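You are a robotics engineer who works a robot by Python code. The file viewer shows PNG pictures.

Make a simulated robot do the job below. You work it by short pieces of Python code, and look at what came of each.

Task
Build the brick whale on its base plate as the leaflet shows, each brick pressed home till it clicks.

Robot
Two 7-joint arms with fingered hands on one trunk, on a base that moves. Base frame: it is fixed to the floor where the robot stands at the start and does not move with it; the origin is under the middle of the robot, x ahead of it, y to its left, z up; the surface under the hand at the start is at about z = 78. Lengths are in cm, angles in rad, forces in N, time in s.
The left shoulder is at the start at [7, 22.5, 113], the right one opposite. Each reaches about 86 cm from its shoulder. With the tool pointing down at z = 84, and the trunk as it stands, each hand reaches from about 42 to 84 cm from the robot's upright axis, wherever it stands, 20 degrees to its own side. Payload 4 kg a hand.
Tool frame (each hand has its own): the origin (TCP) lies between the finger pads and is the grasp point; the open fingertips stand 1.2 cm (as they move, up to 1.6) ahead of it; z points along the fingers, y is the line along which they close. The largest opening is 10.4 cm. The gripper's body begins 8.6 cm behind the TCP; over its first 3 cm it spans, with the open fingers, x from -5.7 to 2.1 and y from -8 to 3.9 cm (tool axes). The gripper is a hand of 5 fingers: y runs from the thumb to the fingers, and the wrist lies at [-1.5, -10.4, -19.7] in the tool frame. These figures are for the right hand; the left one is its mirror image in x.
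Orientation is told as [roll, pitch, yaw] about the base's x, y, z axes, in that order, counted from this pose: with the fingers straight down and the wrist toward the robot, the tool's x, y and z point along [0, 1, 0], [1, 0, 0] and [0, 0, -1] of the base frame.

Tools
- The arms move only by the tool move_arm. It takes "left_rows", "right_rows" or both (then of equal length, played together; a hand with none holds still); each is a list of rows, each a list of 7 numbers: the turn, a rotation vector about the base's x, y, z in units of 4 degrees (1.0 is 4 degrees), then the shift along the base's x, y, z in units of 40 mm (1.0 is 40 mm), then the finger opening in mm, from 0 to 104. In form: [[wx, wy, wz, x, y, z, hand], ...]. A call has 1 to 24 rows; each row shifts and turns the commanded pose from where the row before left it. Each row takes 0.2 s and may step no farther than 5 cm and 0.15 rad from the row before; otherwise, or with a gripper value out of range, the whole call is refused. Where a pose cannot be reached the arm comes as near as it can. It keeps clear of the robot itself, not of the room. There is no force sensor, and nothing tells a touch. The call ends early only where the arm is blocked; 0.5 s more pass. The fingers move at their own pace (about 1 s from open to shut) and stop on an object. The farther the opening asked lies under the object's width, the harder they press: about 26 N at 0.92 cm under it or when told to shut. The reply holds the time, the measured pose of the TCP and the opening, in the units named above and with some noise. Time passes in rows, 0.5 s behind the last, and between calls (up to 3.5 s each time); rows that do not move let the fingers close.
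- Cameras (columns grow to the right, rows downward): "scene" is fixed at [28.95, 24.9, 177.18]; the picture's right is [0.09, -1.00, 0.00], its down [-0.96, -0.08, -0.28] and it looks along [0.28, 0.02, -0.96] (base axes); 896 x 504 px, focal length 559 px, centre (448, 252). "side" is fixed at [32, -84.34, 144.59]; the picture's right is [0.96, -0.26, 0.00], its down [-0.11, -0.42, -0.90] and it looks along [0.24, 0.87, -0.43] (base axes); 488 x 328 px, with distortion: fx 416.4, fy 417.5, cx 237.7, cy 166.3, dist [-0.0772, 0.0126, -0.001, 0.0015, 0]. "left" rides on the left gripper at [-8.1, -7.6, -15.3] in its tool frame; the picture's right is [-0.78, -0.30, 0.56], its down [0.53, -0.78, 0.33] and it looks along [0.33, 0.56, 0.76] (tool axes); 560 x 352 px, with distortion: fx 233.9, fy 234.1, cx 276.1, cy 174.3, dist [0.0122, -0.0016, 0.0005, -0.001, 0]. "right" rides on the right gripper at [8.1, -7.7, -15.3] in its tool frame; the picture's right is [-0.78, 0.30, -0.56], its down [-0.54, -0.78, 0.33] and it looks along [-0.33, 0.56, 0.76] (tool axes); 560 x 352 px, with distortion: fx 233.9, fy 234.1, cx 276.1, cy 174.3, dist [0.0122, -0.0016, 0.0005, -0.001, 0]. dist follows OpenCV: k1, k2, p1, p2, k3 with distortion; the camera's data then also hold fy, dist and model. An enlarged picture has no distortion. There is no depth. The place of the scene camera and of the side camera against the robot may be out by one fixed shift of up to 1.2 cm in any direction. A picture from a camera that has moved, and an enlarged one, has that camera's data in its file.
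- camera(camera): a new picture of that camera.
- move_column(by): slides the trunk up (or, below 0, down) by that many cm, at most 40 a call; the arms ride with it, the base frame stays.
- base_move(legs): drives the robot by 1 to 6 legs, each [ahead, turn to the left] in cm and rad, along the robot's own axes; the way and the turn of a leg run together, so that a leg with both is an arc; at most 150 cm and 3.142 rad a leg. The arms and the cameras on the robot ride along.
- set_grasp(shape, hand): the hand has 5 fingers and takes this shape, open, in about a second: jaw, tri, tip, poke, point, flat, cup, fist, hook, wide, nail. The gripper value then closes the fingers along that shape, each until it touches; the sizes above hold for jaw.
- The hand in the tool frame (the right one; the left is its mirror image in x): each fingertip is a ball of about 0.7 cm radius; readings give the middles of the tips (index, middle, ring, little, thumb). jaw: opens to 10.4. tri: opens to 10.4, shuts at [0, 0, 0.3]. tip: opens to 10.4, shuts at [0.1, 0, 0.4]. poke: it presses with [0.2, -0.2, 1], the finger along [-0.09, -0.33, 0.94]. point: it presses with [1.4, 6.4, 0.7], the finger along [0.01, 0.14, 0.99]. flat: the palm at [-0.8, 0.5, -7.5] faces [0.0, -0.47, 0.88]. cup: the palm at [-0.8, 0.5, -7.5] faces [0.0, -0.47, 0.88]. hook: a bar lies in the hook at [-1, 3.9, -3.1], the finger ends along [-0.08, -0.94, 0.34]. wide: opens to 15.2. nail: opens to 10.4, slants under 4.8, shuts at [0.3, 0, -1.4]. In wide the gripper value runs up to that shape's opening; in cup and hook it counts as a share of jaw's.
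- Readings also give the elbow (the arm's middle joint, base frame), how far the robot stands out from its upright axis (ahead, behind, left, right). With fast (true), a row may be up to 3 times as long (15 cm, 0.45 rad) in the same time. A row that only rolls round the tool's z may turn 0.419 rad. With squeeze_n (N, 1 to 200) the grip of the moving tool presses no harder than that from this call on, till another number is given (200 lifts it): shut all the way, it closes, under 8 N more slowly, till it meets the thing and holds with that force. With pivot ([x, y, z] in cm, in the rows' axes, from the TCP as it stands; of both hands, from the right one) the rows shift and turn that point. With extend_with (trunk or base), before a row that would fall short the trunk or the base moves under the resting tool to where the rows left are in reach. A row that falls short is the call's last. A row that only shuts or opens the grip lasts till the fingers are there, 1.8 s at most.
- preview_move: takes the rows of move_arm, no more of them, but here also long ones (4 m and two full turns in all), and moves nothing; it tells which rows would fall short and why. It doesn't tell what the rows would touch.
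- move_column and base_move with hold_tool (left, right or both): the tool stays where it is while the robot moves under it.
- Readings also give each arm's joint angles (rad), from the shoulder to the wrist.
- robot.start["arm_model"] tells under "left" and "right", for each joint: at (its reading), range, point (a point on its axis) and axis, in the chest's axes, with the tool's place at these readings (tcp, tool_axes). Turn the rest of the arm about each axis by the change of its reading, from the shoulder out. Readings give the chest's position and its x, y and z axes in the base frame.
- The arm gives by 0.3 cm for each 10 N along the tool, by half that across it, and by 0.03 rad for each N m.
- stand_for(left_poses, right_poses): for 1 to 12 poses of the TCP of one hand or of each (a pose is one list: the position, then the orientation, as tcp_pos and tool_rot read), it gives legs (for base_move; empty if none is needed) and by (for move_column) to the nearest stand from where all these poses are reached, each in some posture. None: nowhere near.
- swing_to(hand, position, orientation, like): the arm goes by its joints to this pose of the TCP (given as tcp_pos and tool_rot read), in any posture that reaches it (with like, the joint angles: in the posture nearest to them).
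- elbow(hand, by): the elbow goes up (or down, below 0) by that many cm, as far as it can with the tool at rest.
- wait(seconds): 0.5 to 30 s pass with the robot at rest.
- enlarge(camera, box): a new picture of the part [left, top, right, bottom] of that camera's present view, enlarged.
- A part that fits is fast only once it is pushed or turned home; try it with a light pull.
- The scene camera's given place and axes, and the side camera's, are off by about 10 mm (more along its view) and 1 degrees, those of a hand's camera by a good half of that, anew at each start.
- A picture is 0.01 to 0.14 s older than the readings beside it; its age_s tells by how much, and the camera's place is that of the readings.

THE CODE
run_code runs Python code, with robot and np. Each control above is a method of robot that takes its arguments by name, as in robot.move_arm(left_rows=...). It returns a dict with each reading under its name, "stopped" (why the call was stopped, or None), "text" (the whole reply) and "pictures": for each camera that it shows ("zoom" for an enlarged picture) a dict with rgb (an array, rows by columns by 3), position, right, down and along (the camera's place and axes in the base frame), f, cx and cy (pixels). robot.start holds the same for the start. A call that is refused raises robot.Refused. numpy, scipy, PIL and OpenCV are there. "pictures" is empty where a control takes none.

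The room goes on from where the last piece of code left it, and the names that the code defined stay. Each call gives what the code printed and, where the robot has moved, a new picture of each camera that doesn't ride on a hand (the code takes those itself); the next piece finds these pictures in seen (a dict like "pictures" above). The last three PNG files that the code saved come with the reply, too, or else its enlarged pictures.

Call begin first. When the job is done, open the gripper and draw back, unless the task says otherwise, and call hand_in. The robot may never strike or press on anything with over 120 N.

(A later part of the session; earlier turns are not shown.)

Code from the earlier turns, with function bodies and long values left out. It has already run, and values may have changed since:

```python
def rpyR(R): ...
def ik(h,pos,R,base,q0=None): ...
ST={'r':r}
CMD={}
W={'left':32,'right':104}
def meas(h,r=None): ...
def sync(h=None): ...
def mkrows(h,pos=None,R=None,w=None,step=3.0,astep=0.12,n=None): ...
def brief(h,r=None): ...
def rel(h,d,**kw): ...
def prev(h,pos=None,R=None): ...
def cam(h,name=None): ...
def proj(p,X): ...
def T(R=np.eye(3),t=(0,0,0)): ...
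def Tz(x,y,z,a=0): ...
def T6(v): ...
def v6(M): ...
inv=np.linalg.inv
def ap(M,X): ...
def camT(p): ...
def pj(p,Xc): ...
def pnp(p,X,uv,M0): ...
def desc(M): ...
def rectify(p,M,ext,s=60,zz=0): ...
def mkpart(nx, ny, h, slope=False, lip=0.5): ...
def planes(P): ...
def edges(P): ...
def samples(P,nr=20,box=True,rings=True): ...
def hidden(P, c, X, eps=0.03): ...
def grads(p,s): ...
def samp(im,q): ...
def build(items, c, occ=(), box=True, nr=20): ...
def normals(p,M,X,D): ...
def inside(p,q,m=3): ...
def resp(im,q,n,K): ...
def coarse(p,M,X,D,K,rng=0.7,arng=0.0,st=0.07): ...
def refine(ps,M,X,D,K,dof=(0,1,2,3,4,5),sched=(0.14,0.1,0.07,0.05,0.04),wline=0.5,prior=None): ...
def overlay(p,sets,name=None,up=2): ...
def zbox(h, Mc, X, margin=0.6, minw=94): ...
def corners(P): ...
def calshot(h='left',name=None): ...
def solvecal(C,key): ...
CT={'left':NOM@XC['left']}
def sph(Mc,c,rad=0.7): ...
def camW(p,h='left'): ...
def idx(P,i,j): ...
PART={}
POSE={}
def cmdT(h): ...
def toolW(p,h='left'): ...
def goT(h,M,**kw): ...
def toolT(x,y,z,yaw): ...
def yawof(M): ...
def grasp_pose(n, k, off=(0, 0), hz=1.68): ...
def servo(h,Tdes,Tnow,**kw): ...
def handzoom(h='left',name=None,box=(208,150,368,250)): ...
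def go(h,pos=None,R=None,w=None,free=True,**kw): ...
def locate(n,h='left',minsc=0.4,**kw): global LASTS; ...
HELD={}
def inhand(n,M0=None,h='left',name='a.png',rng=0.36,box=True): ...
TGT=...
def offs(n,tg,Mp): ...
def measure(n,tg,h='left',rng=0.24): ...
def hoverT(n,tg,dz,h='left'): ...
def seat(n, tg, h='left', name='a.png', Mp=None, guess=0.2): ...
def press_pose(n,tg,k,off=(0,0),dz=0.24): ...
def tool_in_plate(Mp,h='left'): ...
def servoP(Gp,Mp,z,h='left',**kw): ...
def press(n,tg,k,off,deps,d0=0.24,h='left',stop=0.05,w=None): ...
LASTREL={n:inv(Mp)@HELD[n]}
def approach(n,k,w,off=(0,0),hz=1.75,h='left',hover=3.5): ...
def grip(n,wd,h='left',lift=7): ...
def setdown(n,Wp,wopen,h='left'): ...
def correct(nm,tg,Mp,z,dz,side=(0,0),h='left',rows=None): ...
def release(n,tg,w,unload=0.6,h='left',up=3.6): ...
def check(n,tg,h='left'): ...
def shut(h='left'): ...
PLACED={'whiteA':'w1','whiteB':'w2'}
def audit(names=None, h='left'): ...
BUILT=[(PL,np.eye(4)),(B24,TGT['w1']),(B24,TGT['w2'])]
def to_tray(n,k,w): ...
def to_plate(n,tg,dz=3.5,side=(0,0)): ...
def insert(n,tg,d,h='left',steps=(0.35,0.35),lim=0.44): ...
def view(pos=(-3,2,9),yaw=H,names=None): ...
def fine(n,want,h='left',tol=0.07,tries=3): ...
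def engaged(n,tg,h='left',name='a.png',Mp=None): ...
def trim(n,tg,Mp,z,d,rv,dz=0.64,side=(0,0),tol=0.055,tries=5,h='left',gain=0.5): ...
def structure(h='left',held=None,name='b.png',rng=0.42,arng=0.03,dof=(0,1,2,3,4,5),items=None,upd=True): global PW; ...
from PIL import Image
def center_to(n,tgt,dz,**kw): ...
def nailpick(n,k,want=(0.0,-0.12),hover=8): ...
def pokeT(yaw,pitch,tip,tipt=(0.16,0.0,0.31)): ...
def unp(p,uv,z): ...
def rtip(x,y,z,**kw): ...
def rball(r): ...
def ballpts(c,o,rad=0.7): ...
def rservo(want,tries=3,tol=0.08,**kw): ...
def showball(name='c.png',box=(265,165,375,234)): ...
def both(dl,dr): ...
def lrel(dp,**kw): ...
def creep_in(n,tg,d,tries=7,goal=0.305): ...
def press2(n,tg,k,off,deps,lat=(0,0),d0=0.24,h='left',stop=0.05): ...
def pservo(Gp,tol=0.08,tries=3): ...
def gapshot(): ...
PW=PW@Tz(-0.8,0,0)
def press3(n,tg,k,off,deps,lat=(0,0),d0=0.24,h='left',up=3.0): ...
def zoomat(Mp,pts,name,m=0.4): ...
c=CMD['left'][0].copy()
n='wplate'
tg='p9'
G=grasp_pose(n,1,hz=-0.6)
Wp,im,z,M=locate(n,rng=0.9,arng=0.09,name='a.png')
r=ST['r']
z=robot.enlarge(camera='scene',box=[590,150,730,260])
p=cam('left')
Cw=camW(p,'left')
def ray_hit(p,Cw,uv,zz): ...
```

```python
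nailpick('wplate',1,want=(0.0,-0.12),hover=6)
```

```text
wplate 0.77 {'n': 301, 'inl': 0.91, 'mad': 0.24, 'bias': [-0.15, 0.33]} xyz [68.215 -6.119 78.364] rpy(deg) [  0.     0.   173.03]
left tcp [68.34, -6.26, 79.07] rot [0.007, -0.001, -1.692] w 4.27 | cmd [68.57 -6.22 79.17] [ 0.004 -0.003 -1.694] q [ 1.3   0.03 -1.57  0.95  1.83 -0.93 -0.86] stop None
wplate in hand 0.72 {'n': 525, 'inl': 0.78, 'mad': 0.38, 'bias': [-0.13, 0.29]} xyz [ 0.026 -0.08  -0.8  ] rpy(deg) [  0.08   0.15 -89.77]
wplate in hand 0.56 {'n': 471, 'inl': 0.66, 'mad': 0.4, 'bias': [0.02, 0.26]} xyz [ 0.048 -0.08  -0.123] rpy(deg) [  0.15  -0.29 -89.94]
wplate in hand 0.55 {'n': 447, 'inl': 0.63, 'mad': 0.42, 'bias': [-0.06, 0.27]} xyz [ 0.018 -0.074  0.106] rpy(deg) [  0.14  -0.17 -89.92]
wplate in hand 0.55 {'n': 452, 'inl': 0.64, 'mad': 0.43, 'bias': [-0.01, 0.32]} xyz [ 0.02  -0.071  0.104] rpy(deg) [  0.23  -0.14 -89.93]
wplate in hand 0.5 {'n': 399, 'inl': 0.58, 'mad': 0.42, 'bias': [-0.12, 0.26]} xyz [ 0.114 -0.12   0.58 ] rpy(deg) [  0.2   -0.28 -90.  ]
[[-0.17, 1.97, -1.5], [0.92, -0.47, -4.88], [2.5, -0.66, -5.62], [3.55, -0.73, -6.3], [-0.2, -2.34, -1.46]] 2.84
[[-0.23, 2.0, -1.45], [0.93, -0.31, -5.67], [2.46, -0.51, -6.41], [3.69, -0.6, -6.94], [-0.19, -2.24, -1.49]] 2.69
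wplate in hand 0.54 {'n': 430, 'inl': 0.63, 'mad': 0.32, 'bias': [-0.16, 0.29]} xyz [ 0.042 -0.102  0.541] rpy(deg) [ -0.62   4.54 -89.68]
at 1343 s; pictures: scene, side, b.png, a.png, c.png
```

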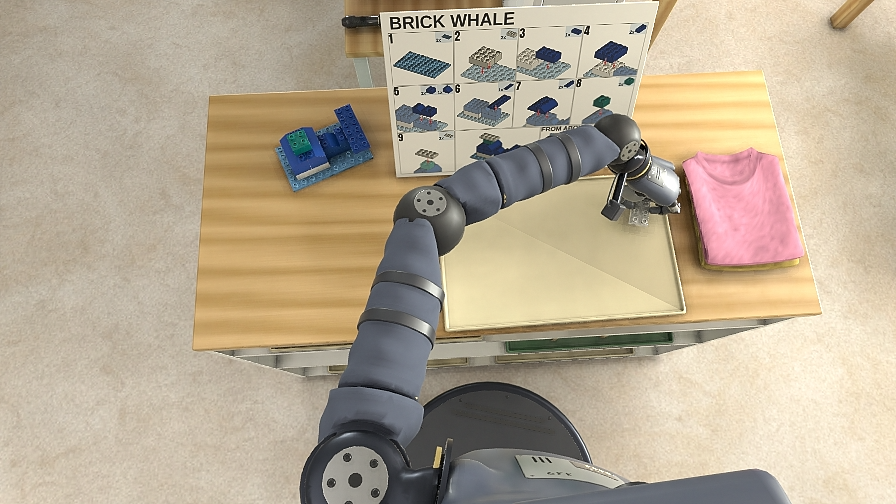

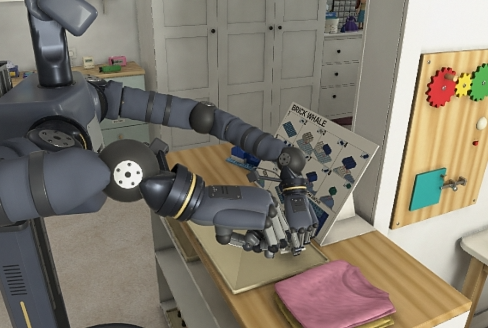

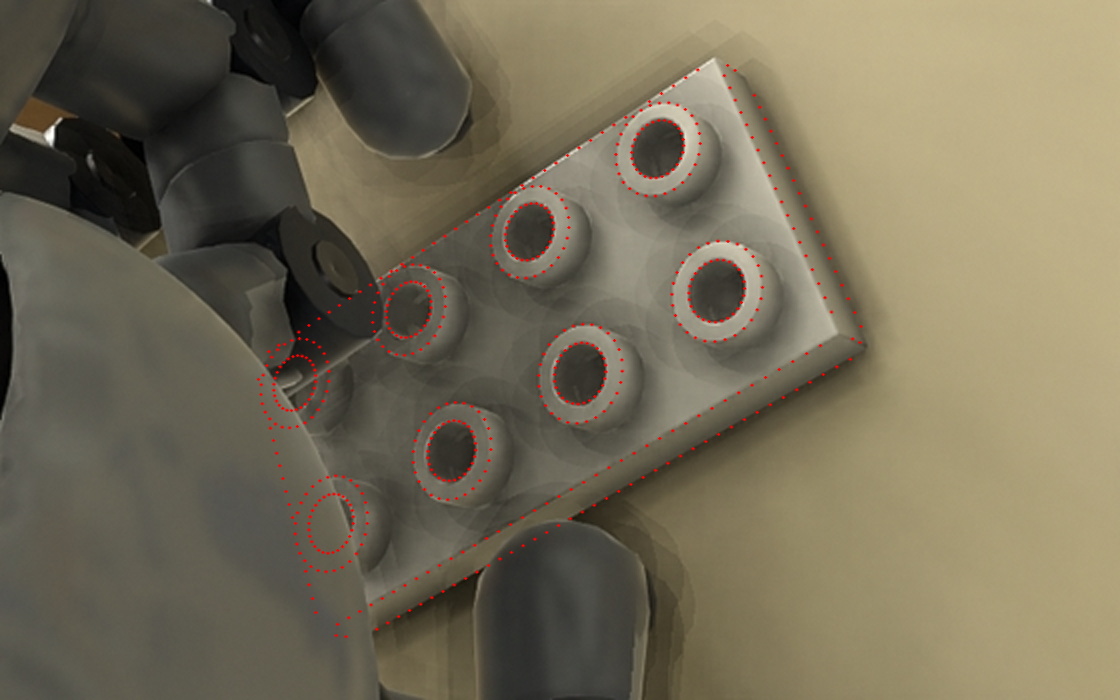

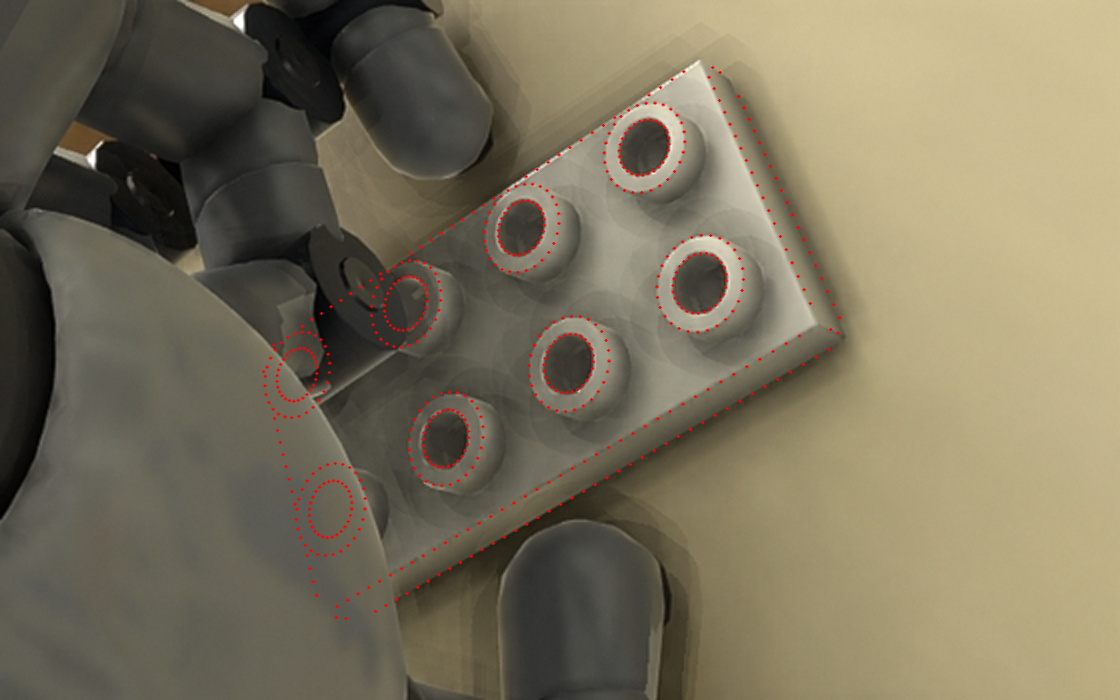

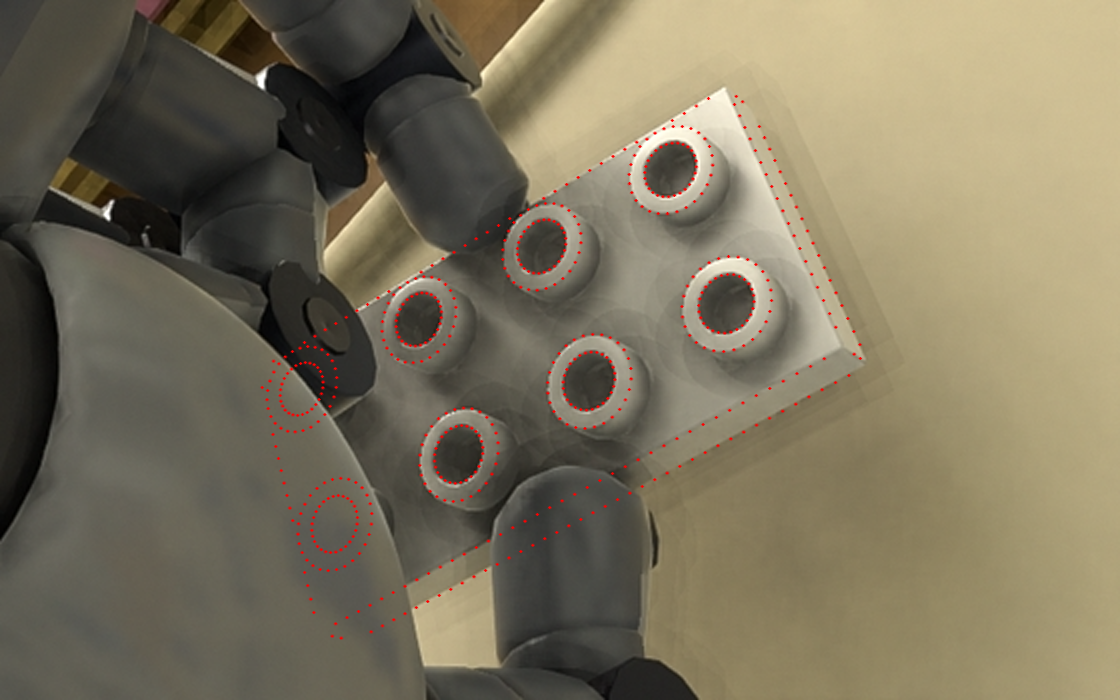

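```python
rel('left',[0,0,2.0],step=0.8,quiet=True)
go('left',[63,10,83.5],-1.0,step=1.5,astep=0.06,quiet=True); robot.wait(seconds=0.5); inhand(n,name='a.png')
go('left',[61,28,84.5],-0.2,step=1.5,astep=0.06,quiet=True); r=robot.wait(seconds=0.5); inhand(n,name='b.png'); print(r['left_width'],r['left_fingertips'])
```

```text
wplate in hand 0.64 {'n': 455, 'inl': 0.68, 'mad': 0.3, 'bias': [-0.15, 0.23]} xyz [ 0.014 -0.069  0.478] rpy(deg) [  1.44   7.07 -90.88]
wplate in hand 0.62 {'n': 406, 'inl': 0.58, 'mad': 0.33, 'bias': [-0.09, 0.19]} xyz [ 0.021 -0.064  0.459] rpy(deg) [  1.65   7.69 -90.89]
2.6 [[-0.23, 2.0, -1.45], [0.93, -0.31, -5.67], [2.45, -0.47, -6.43], [3.69, -0.6, -6.94], [-0.16, -2.3, -1.34]]
at 1351 s; pictures: scene, side, a.png, b.png
```

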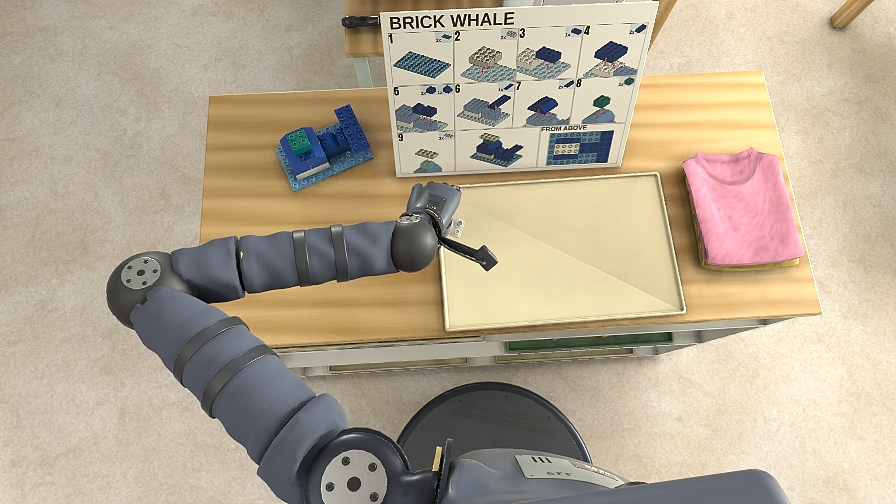

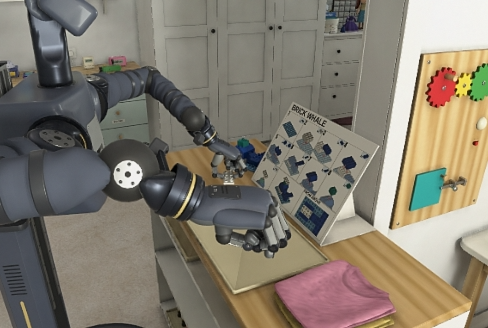

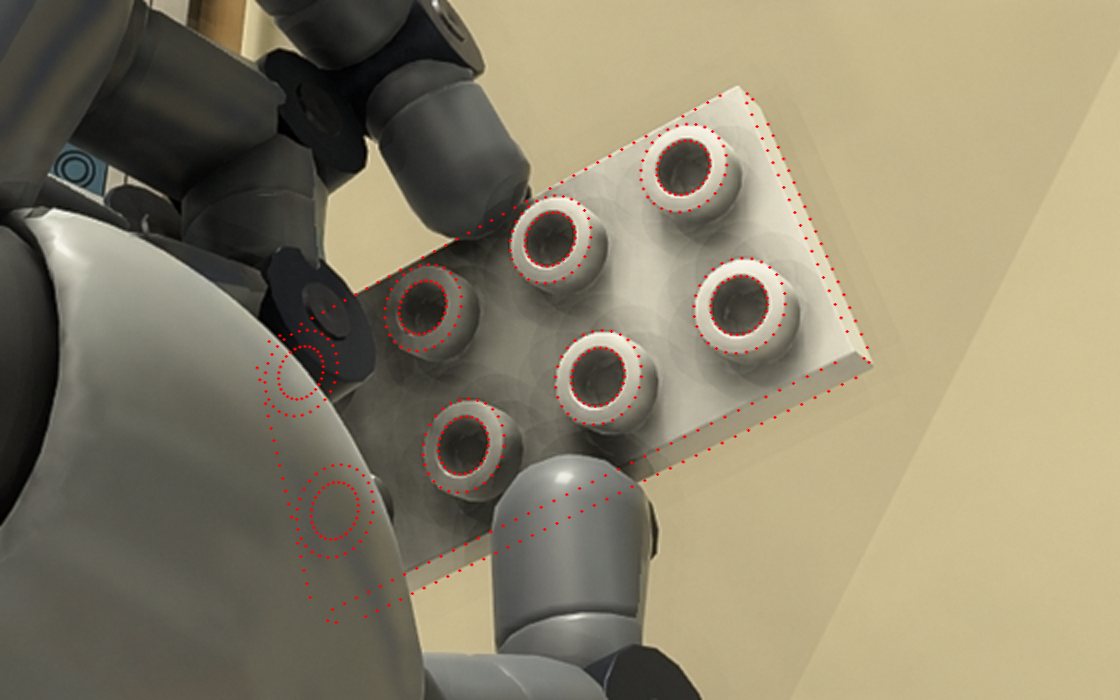

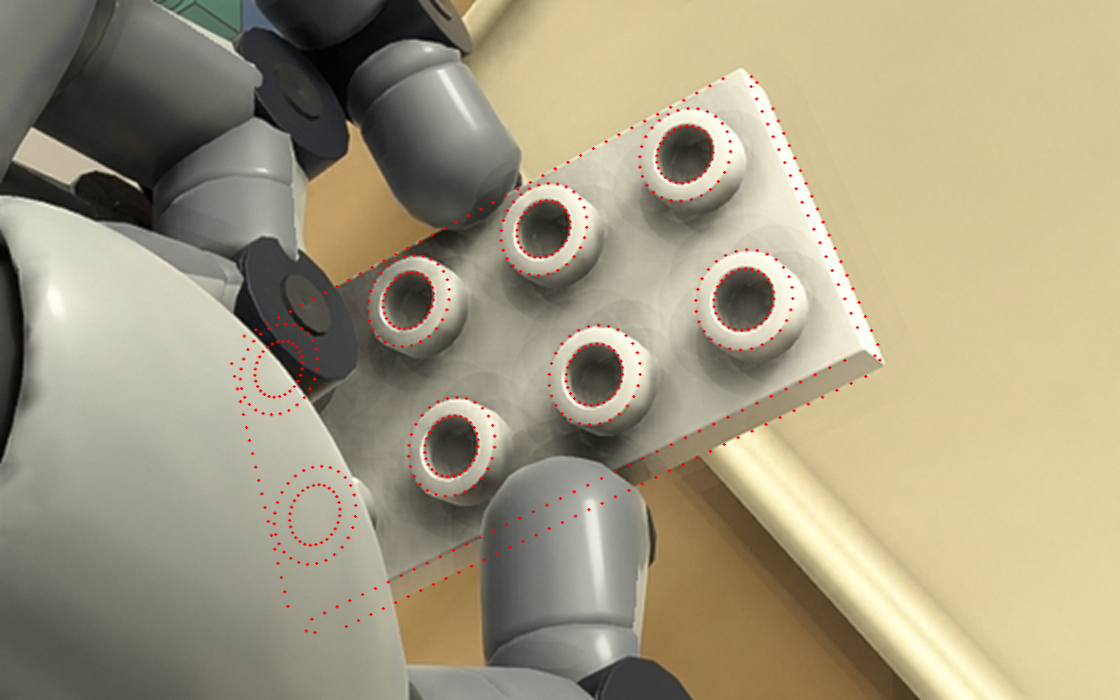

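```python
Th=PW@Tz(0,0,2.0)@TGT[tg]@inv(CT['left']@HELD[n]); print(Th[:3,3],rpyR(Th[:3,:3]))
go('left',[62,40,89.5],0.2,step=1.5,astep=0.06,quiet=True)
c=Th[:3,3].copy(); c[2]=89.5
go('left',c,Th[:3,:3],step=1.5,astep=0.05,quiet=True)
Mp,z,d,rv=measure(n,tg,rng=0.36)
```

```text
[72.916 54.903 87.83 ] [-0.134  0.031  0.553]
wplate in hand 0.64 {'n': 382, 'inl': 0.58, 'mad': 0.24, 'bias': [0.02, 0.17]} xyz [ 0.018 -0.039  0.489] rpy(deg) [  0.45   9.45 -91.9 ]
structure 0.9 {'n': 1056, 'inl': 0.93, 'mad': 0.2, 'bias': [0.02, 0.07]} xyz [74.764 52.284 77.994] rpy(deg) [  0.03   0.04 -59.13]
  OFFSET (plate axes) cm [-0.366 -0.148  3.768] deg [-1.    2.08 -1.21]
at 1357 s; pictures: scene, side, a.png, b.png
```

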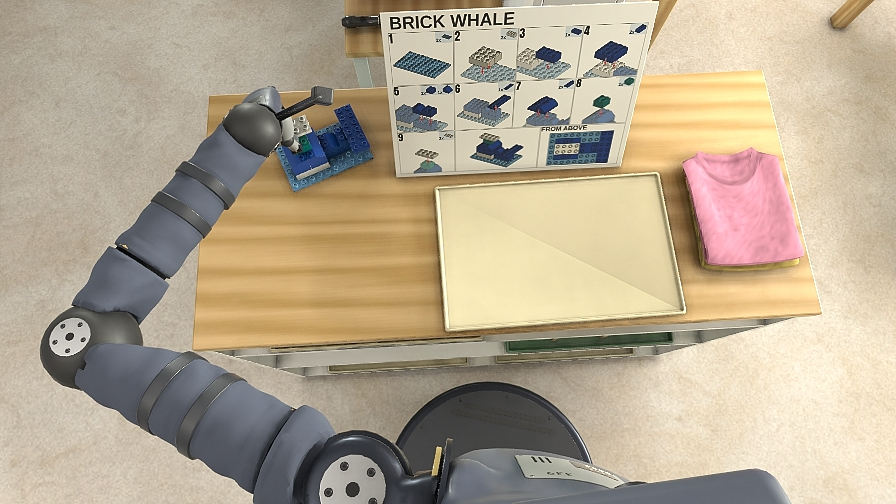

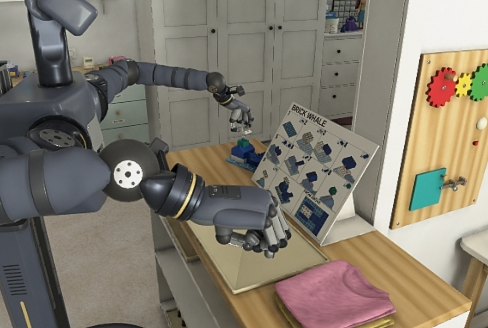

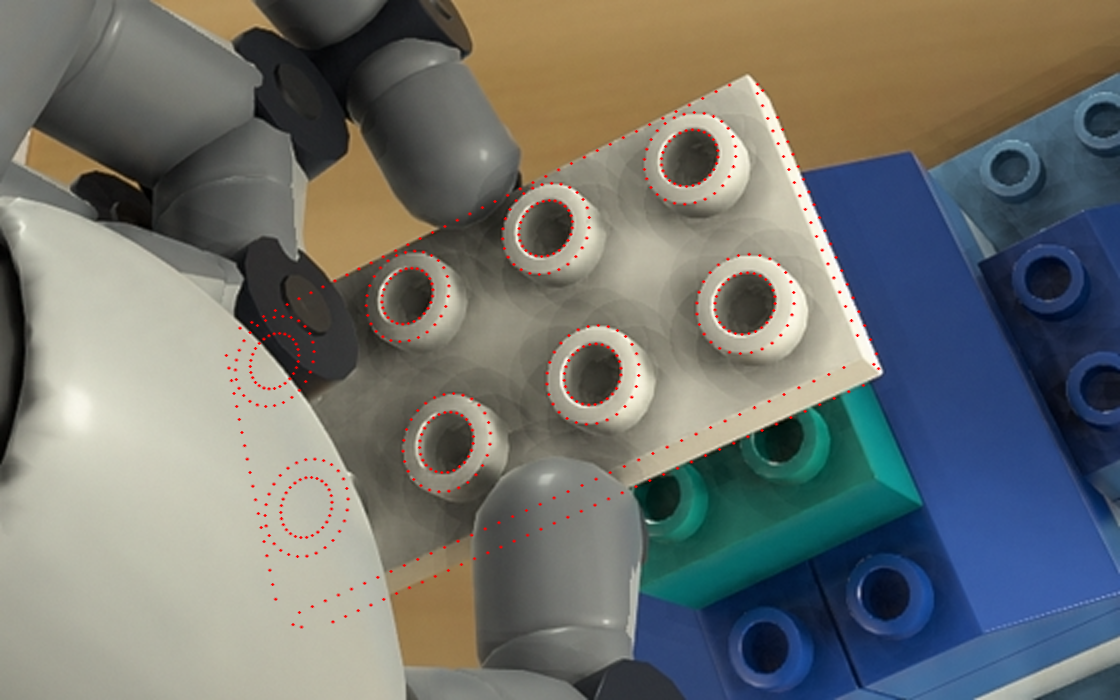

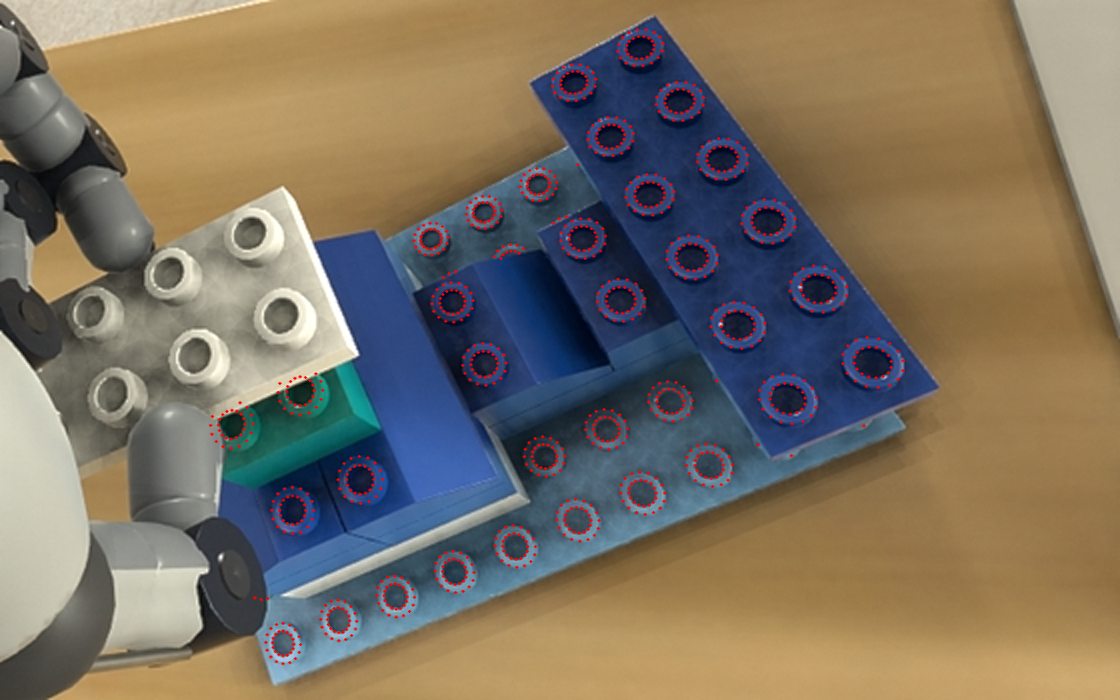

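```python
SD=(-0.025,0.03)
correct(n,tg,Mp,z,1.3,side=SD); Mp,z,d,rv=measure(n,tg)
Mp,z,d,rv=trim(n,tg,Mp,z,d,rv,dz=0.66,side=SD,tol=0.05,tries=5)
```

```text
wplate in hand 0.62 {'n': 392, 'inl': 0.59, 'mad': 0.24, 'bias': [0.01, 0.17]} xyz [ 0.019 -0.034  0.486] rpy(deg) [  0.45  10.   -91.88]
structure 0.86 {'n': 990, 'inl': 0.92, 'mad': 0.18, 'bias': [-0.03, 0.06]} xyz [74.752 52.215 78.12 ] rpy(deg) [  0.11   0.07 -59.05]
  OFFSET (plate axes) cm [ 0.136 -0.043  1.289] deg [ 0.01  0.47 -0.27]
wplate in hand 0.61 {'n': 397, 'inl': 0.6, 'mad': 0.24, 'bias': [0.03, 0.16]} xyz [ 0.019 -0.034  0.485] rpy(deg) [  0.46  10.04 -91.89]
structure 0.89 {'n': 982, 'inl': 0.91, 'mad': 0.18, 'bias': [-0.0, 0.05]} xyz [74.758 52.07  78.093] rpy(deg) [ -0.01  -0.04 -59.18]
  OFFSET (plate axes) cm [-0.069 -0.035  0.796] deg [ 0.03  0.49 -0.27]
wplate in hand 0.61 {'n': 394, 'inl': 0.59, 'mad': 0.23, 'bias': [0.02, 0.15]} xyz [ 0.017 -0.035  0.488] rpy(deg) [  0.45  10.06 -91.88]
structure 0.85 {'n': 988, 'inl': 0.92, 'mad': 0.19, 'bias': [0.02, 0.05]} xyz [74.841 52.293 77.999] rpy(deg) [ -0.01   0.   -59.17]
  OFFSET (plate axes) cm [-0.063 -0.034  0.686] deg [ 0.03  0.51 -0.26]
wplate in hand 0.61 {'n': 396, 'inl': 0.59, 'mad': 0.23, 'bias': [0.01, 0.15]} xyz [ 0.018 -0.035  0.487] rpy(deg) [  0.47  10.06 -91.89]
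structure 0.9 {'n': 983, 'inl': 0.91, 'mad': 0.18, 'bias': [-0.0, 0.05]} xyz [74.836 52.291 77.989] rpy(deg) [ -0.02  -0.02 -59.17]
  OFFSET (plate axes) cm [-0.056 -0.027  0.695] deg [ 0.06  0.53 -0.28]
wplate in hand 0.61 {'n': 392, 'inl': 0.59, 'mad': 0.23, 'bias': [0.0, 0.15]} xyz [ 0.017 -0.035  0.487] rpy(deg) [  0.45  10.06 -91.88]
structure 0.9 {'n': 986, 'inl': 0.91, 'mad': 0.18, 'bias': [-0.01, 0.07]} xyz [74.836 52.289 77.99 ] rpy(deg) [ -0.02  -0.01 -59.17]
  OFFSET (plate axes) cm [-0.061 -0.029  0.695] deg [ 0.04  0.53 -0.26]
wplate in hand 0.61 {'n': 395, 'inl': 0.6, 'mad': 0.24, 'bias': [-0.0, 0.17]} xyz [ 0.018 -0.034  0.486] rpy(deg) [  0.47  10.06 -91.88]
structure 0.88 {'n': 984, 'inl': 0.92, 'mad': 0.19, 'bias': [-0.0, 0.05]} xyz [74.783 52.205 78.051] rpy(deg) [  0.01   0.1  -59.01]
  OFFSET (plate axes) cm [0.104 0.086 0.667] deg [ 0.03  0.51 -0.28]
at 1364 s; pictures: scene, side, a.png, b.png
```

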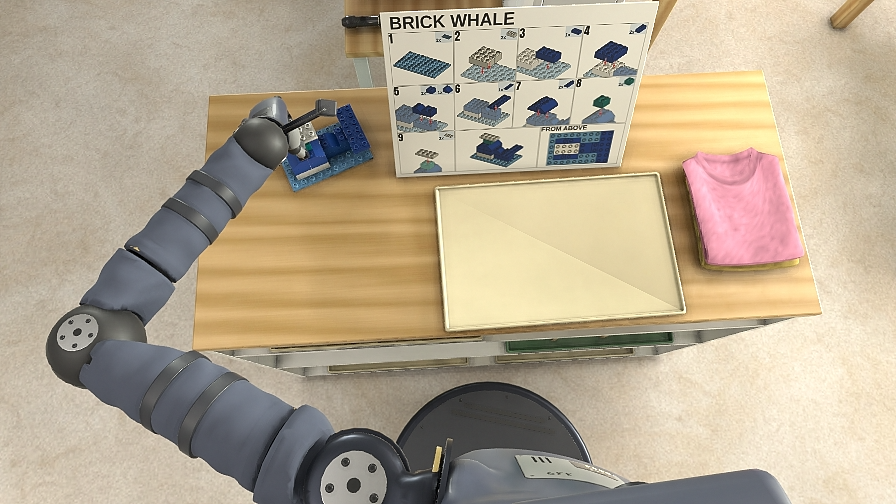

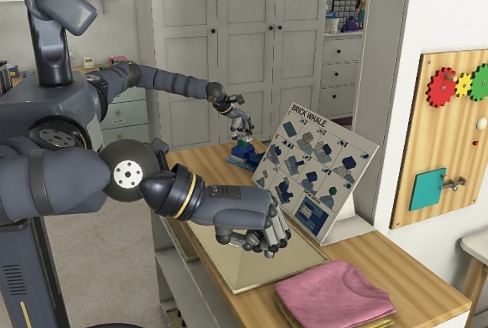

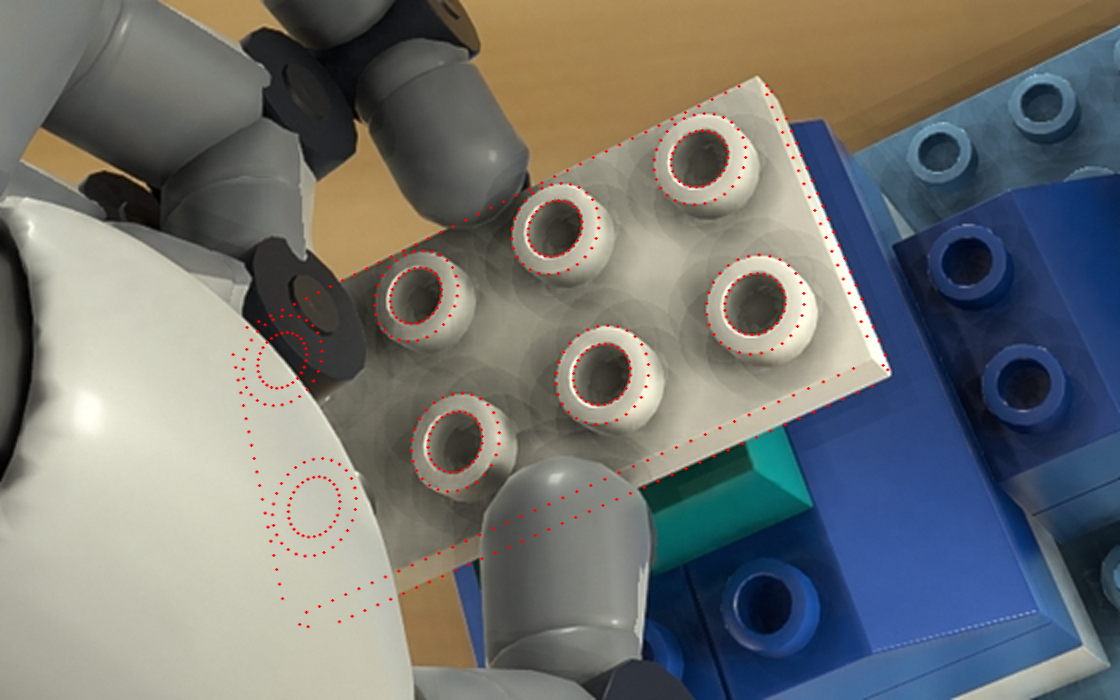

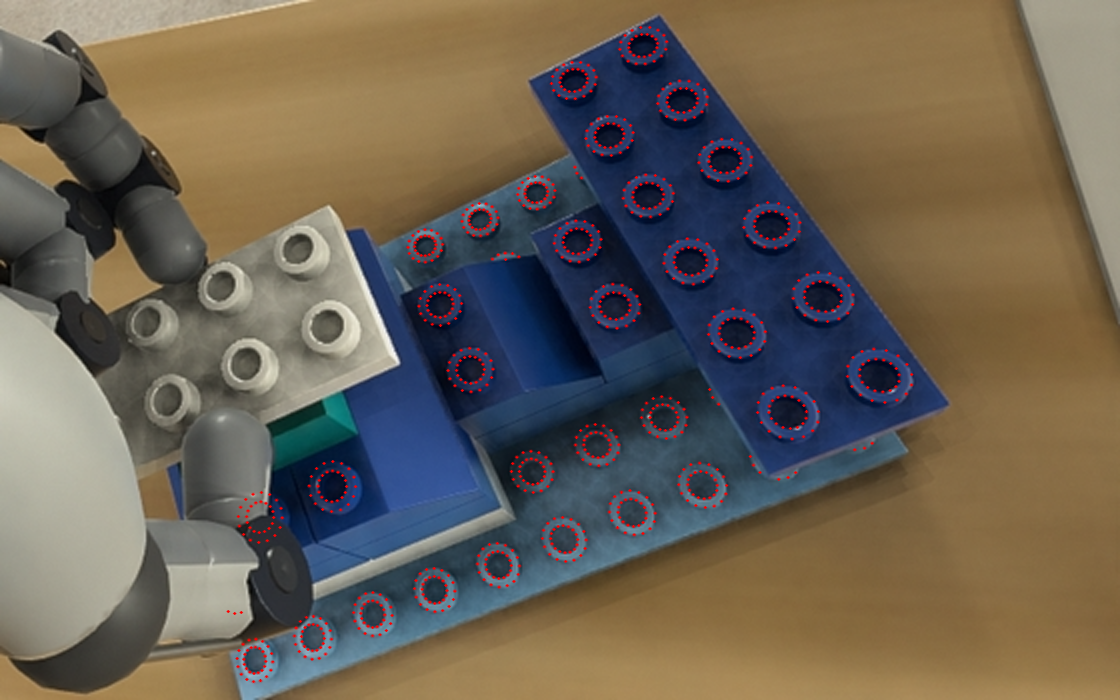

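```python
def stepc(d,dz,g=0.6):
    Xw,Yw=PW[:3,0],PW[:3,1]; e=d[:2]-np.array(SD)
    rel('left',np.array([0,0,dz])-g*e[0]*Xw-g*e[1]*Yw,n=1,free=False,quiet=True); return measure(n,tg)
for i in range(7):
    e=d[:2]-np.array(SD)
    if d[2]<0.33: break
    if np.abs(e).max()>0.065: dz=min(0.0,0.56-d[2]) if d[2]>0.5 else 0.0
    else: dz=-min(0.2,max(0.08,d[2]-0.28))
    Mp,z,d,rv=stepc(d,dz)
    if np.abs(rv[:2]).max()>4: break
```

```text
wplate in hand 0.61 {'n': 395, 'inl': 0.6, 'mad': 0.25, 'bias': [0.0, 0.17]} xyz [ 0.018 -0.034  0.486] rpy(deg) [  0.46  10.07 -91.88]
structure 0.87 {'n': 990, 'inl': 0.92, 'mad': 0.18, 'bias': [0.01, 0.06]} xyz [74.679 52.172 77.968] rpy(deg) [ -0.02   0.06 -59.14]
  OFFSET (plate axes) cm [0.03  0.073 0.607] deg [ 0.04  0.54 -0.26]
wplate in hand 0.61 {'n': 394, 'inl': 0.58, 'mad': 0.25, 'bias': [0.03, 0.15]} xyz [ 0.017 -0.053  0.487] rpy(deg) [  0.08   8.93 -91.87]
structure 0.88 {'n': 980, 'inl': 0.91, 'mad': 0.19, 'bias': [0.01, 0.05]} xyz [74.726 52.319 77.985] rpy(deg) [ -0.    -0.06 -58.9 ]
  OFFSET (plate axes) cm [-0.005  0.016  0.354] deg [-0.35 -0.57 -0.33]
wplate in hand 0.62 {'n': 393, 'inl': 0.59, 'mad': 0.25, 'bias': [0.04, 0.15]} xyz [ 0.02  -0.054  0.495] rpy(deg) [  0.11   9.1  -91.7 ]
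structure 0.89 {'n': 976, 'inl': 0.91, 'mad': 0.18, 'bias': [0.0, 0.04]} xyz [74.724 52.323 77.979] rpy(deg) [  0.02  -0.03 -58.89]
  OFFSET (plate axes) cm [-0.003  0.018  0.321] deg [-0.33 -0.43 -0.17]
at 1368 s; pictures: scene, side, a.png, b.png
```

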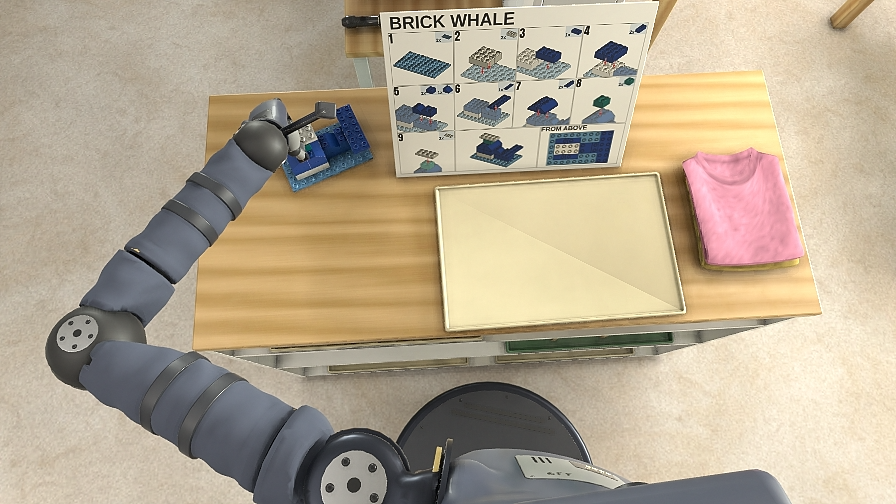

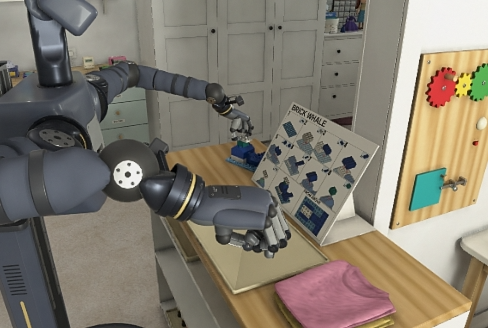

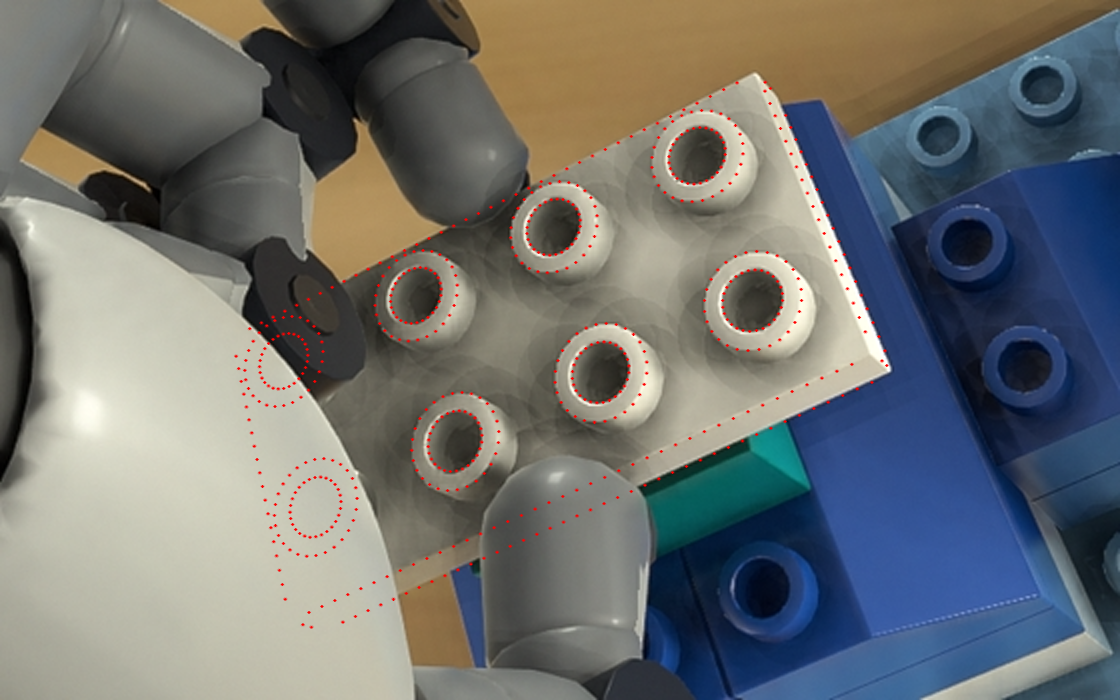

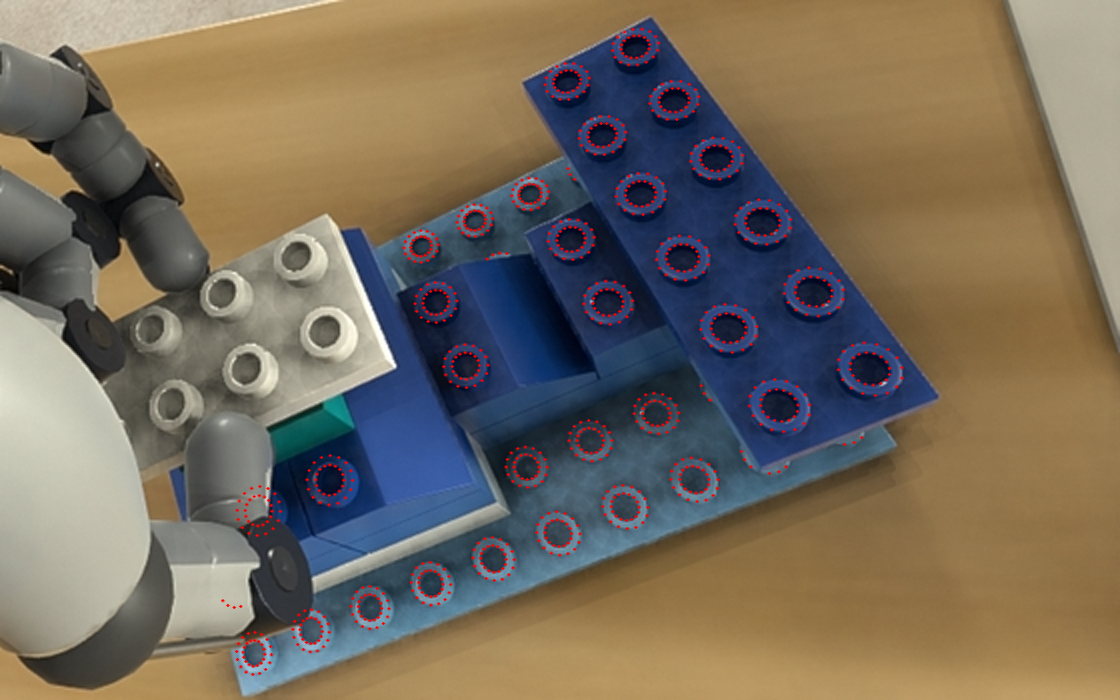

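```python
rel('left',[0,0,-0.1],n=1,free=False,quiet=True); Mp,z,d,rv=measure(n,tg)
LASTREL[n]=inv(Mp)@HELD[n]
go('left',w=46,quiet=True,free=False); r=robot.wait(seconds=0.5); print(r['left_fingertips'])
rel('left',[0,0,4.5],step=1.0,quiet=True); robot.wait(seconds=0.5)
d,rv=check(n,tg)
```

```text
wplate in hand 0.61 {'n': 392, 'inl': 0.58, 'mad': 0.26, 'bias': [0.03, 0.13]} xyz [ 0.013 -0.067  0.501] rpy(deg) [  0.14   8.89 -91.64]
structure 0.84 {'n': 973, 'inl': 0.9, 'mad': 0.19, 'bias': [-0.01, 0.06]} xyz [74.726 52.341 78.114] rpy(deg) [  0.14   0.05 -58.95]
  OFFSET (plate axes) cm [-0.005  0.016  0.315] deg [-0.29 -0.63 -0.13]
[[-0.09, 3.01, -1.39], [0.82, -0.42, -4.81], [2.45, -0.7, -5.62], [3.63, -0.85, -6.15], [-0.14, -3.09, -1.44]]
structure 0.9 {'n': 1016, 'inl': 0.92, 'mad': 0.17, 'bias': [-0.03, 0.05]} xyz [74.738 52.263 78.042] rpy(deg) [ -0.06   0.08 -58.97]
wplate in hand 0.72 {'n': 487, 'inl': 0.76, 'mad': 0.17, 'bias': [0.01, 0.14]} xyz [-0.003  0.573 -3.842] rpy(deg) [  1.02   8.72 -91.51]
  OFFSET (plate axes) cm [-0.009  0.014  0.31 ] deg [ 0.57 -0.85  0.02]
at 1372 s; pictures: scene, side, b.png, a.png
```

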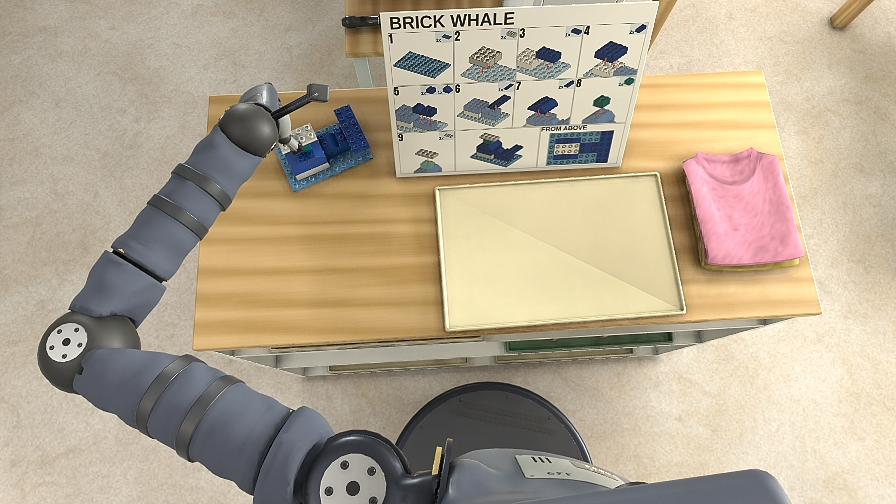

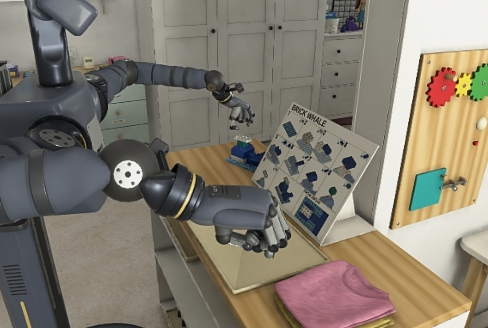

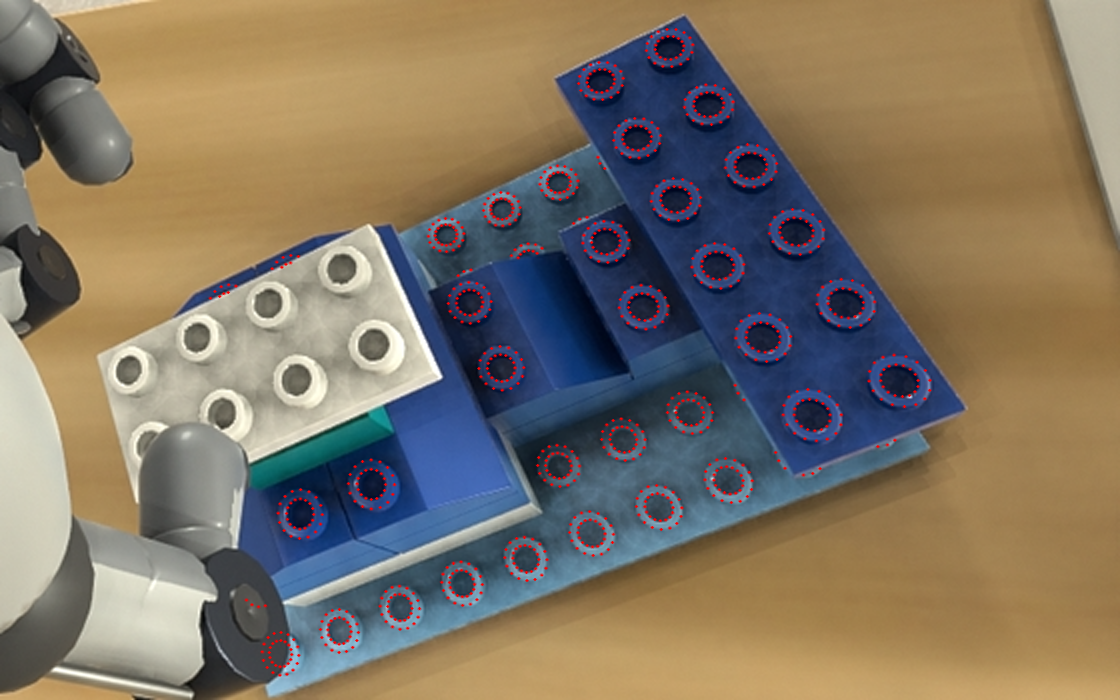

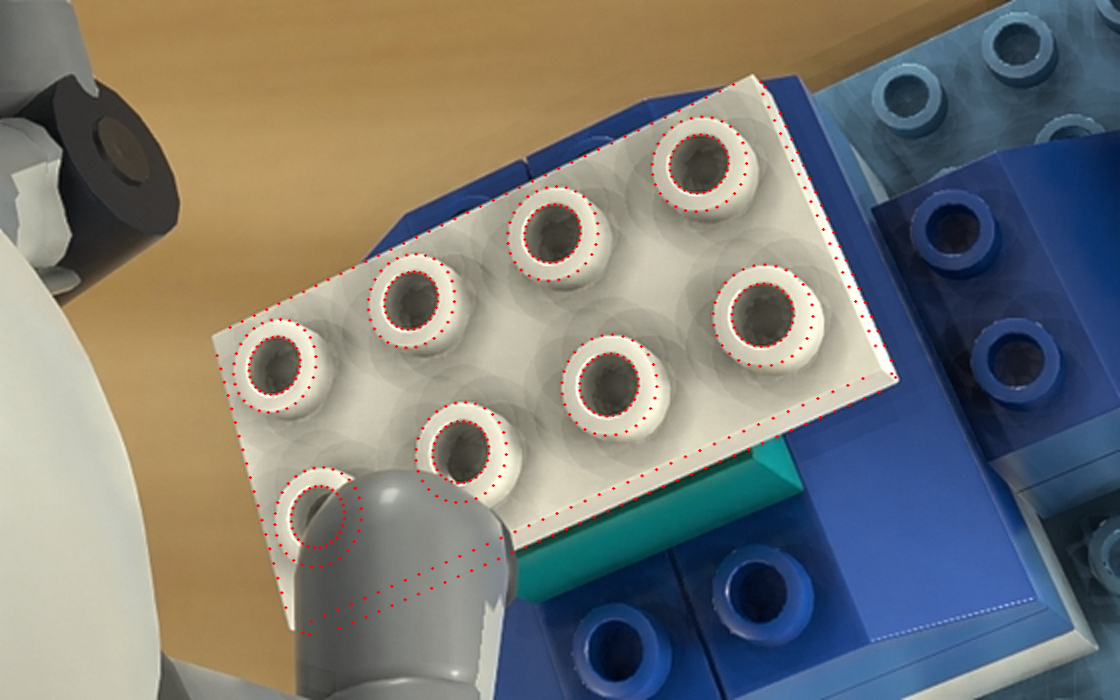

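```python
rel('left',[0,0,3.0],step=1.5,quiet=True)
r=robot.set_grasp(shape='tri',hand='left'); W['left']=104; ST['r']=r
Gp=press_pose(n,tg,1,(0,0),0.3)
goT('left',PW@Tz(0,0,4.0)@Gp,w=104,quiet=True,squeeze_n=200)
go('left',w=0,quiet=True); ST['r']=r=robot.wait(seconds=0.6); print(np.array(r['left_fingertips']),r['left_width'])
goT('left',PW@Tz(0,0,2.5)@Gp,quiet=True,step=1.0); robot.wait(seconds=0.5)
p=cam('left'); HELD[n]=inv(camW(p,'left'))@PW@LASTREL[n]
Mp,z=structure('left',held=n); Tp=inv(TGT[tg])@tool_in_plate(Mp); print('tool',Tp[:3,3],'tips',ap(Tp,np.array(r['left_fingertips']))[[0,1,4]].round(2).tolist())
```

```text
[[-0.87  0.28  0.4 ]
 [ 0.92 -0.04  0.17]
 [ 2.48 -0.64 -6.1 ]
 [ 3.6  -0.76 -6.72]
 [-0.1  -0.01  0.12]] 0.0
structure 0.92 {'n': 1015, 'inl': 0.93, 'mad': 0.19, 'bias': [-0.03, 0.1]} xyz [74.746 52.286 78.02 ] rpy(deg) [ -0.02  -0.03 -58.91]
tool [-0.116 -0.073  4.95 ] tips [[0.75, 0.21, 4.55], [-1.04, -0.11, 4.78], [-0.02, -0.08, 4.83]]
at 1382 s; pictures: scene, side, b.png
```

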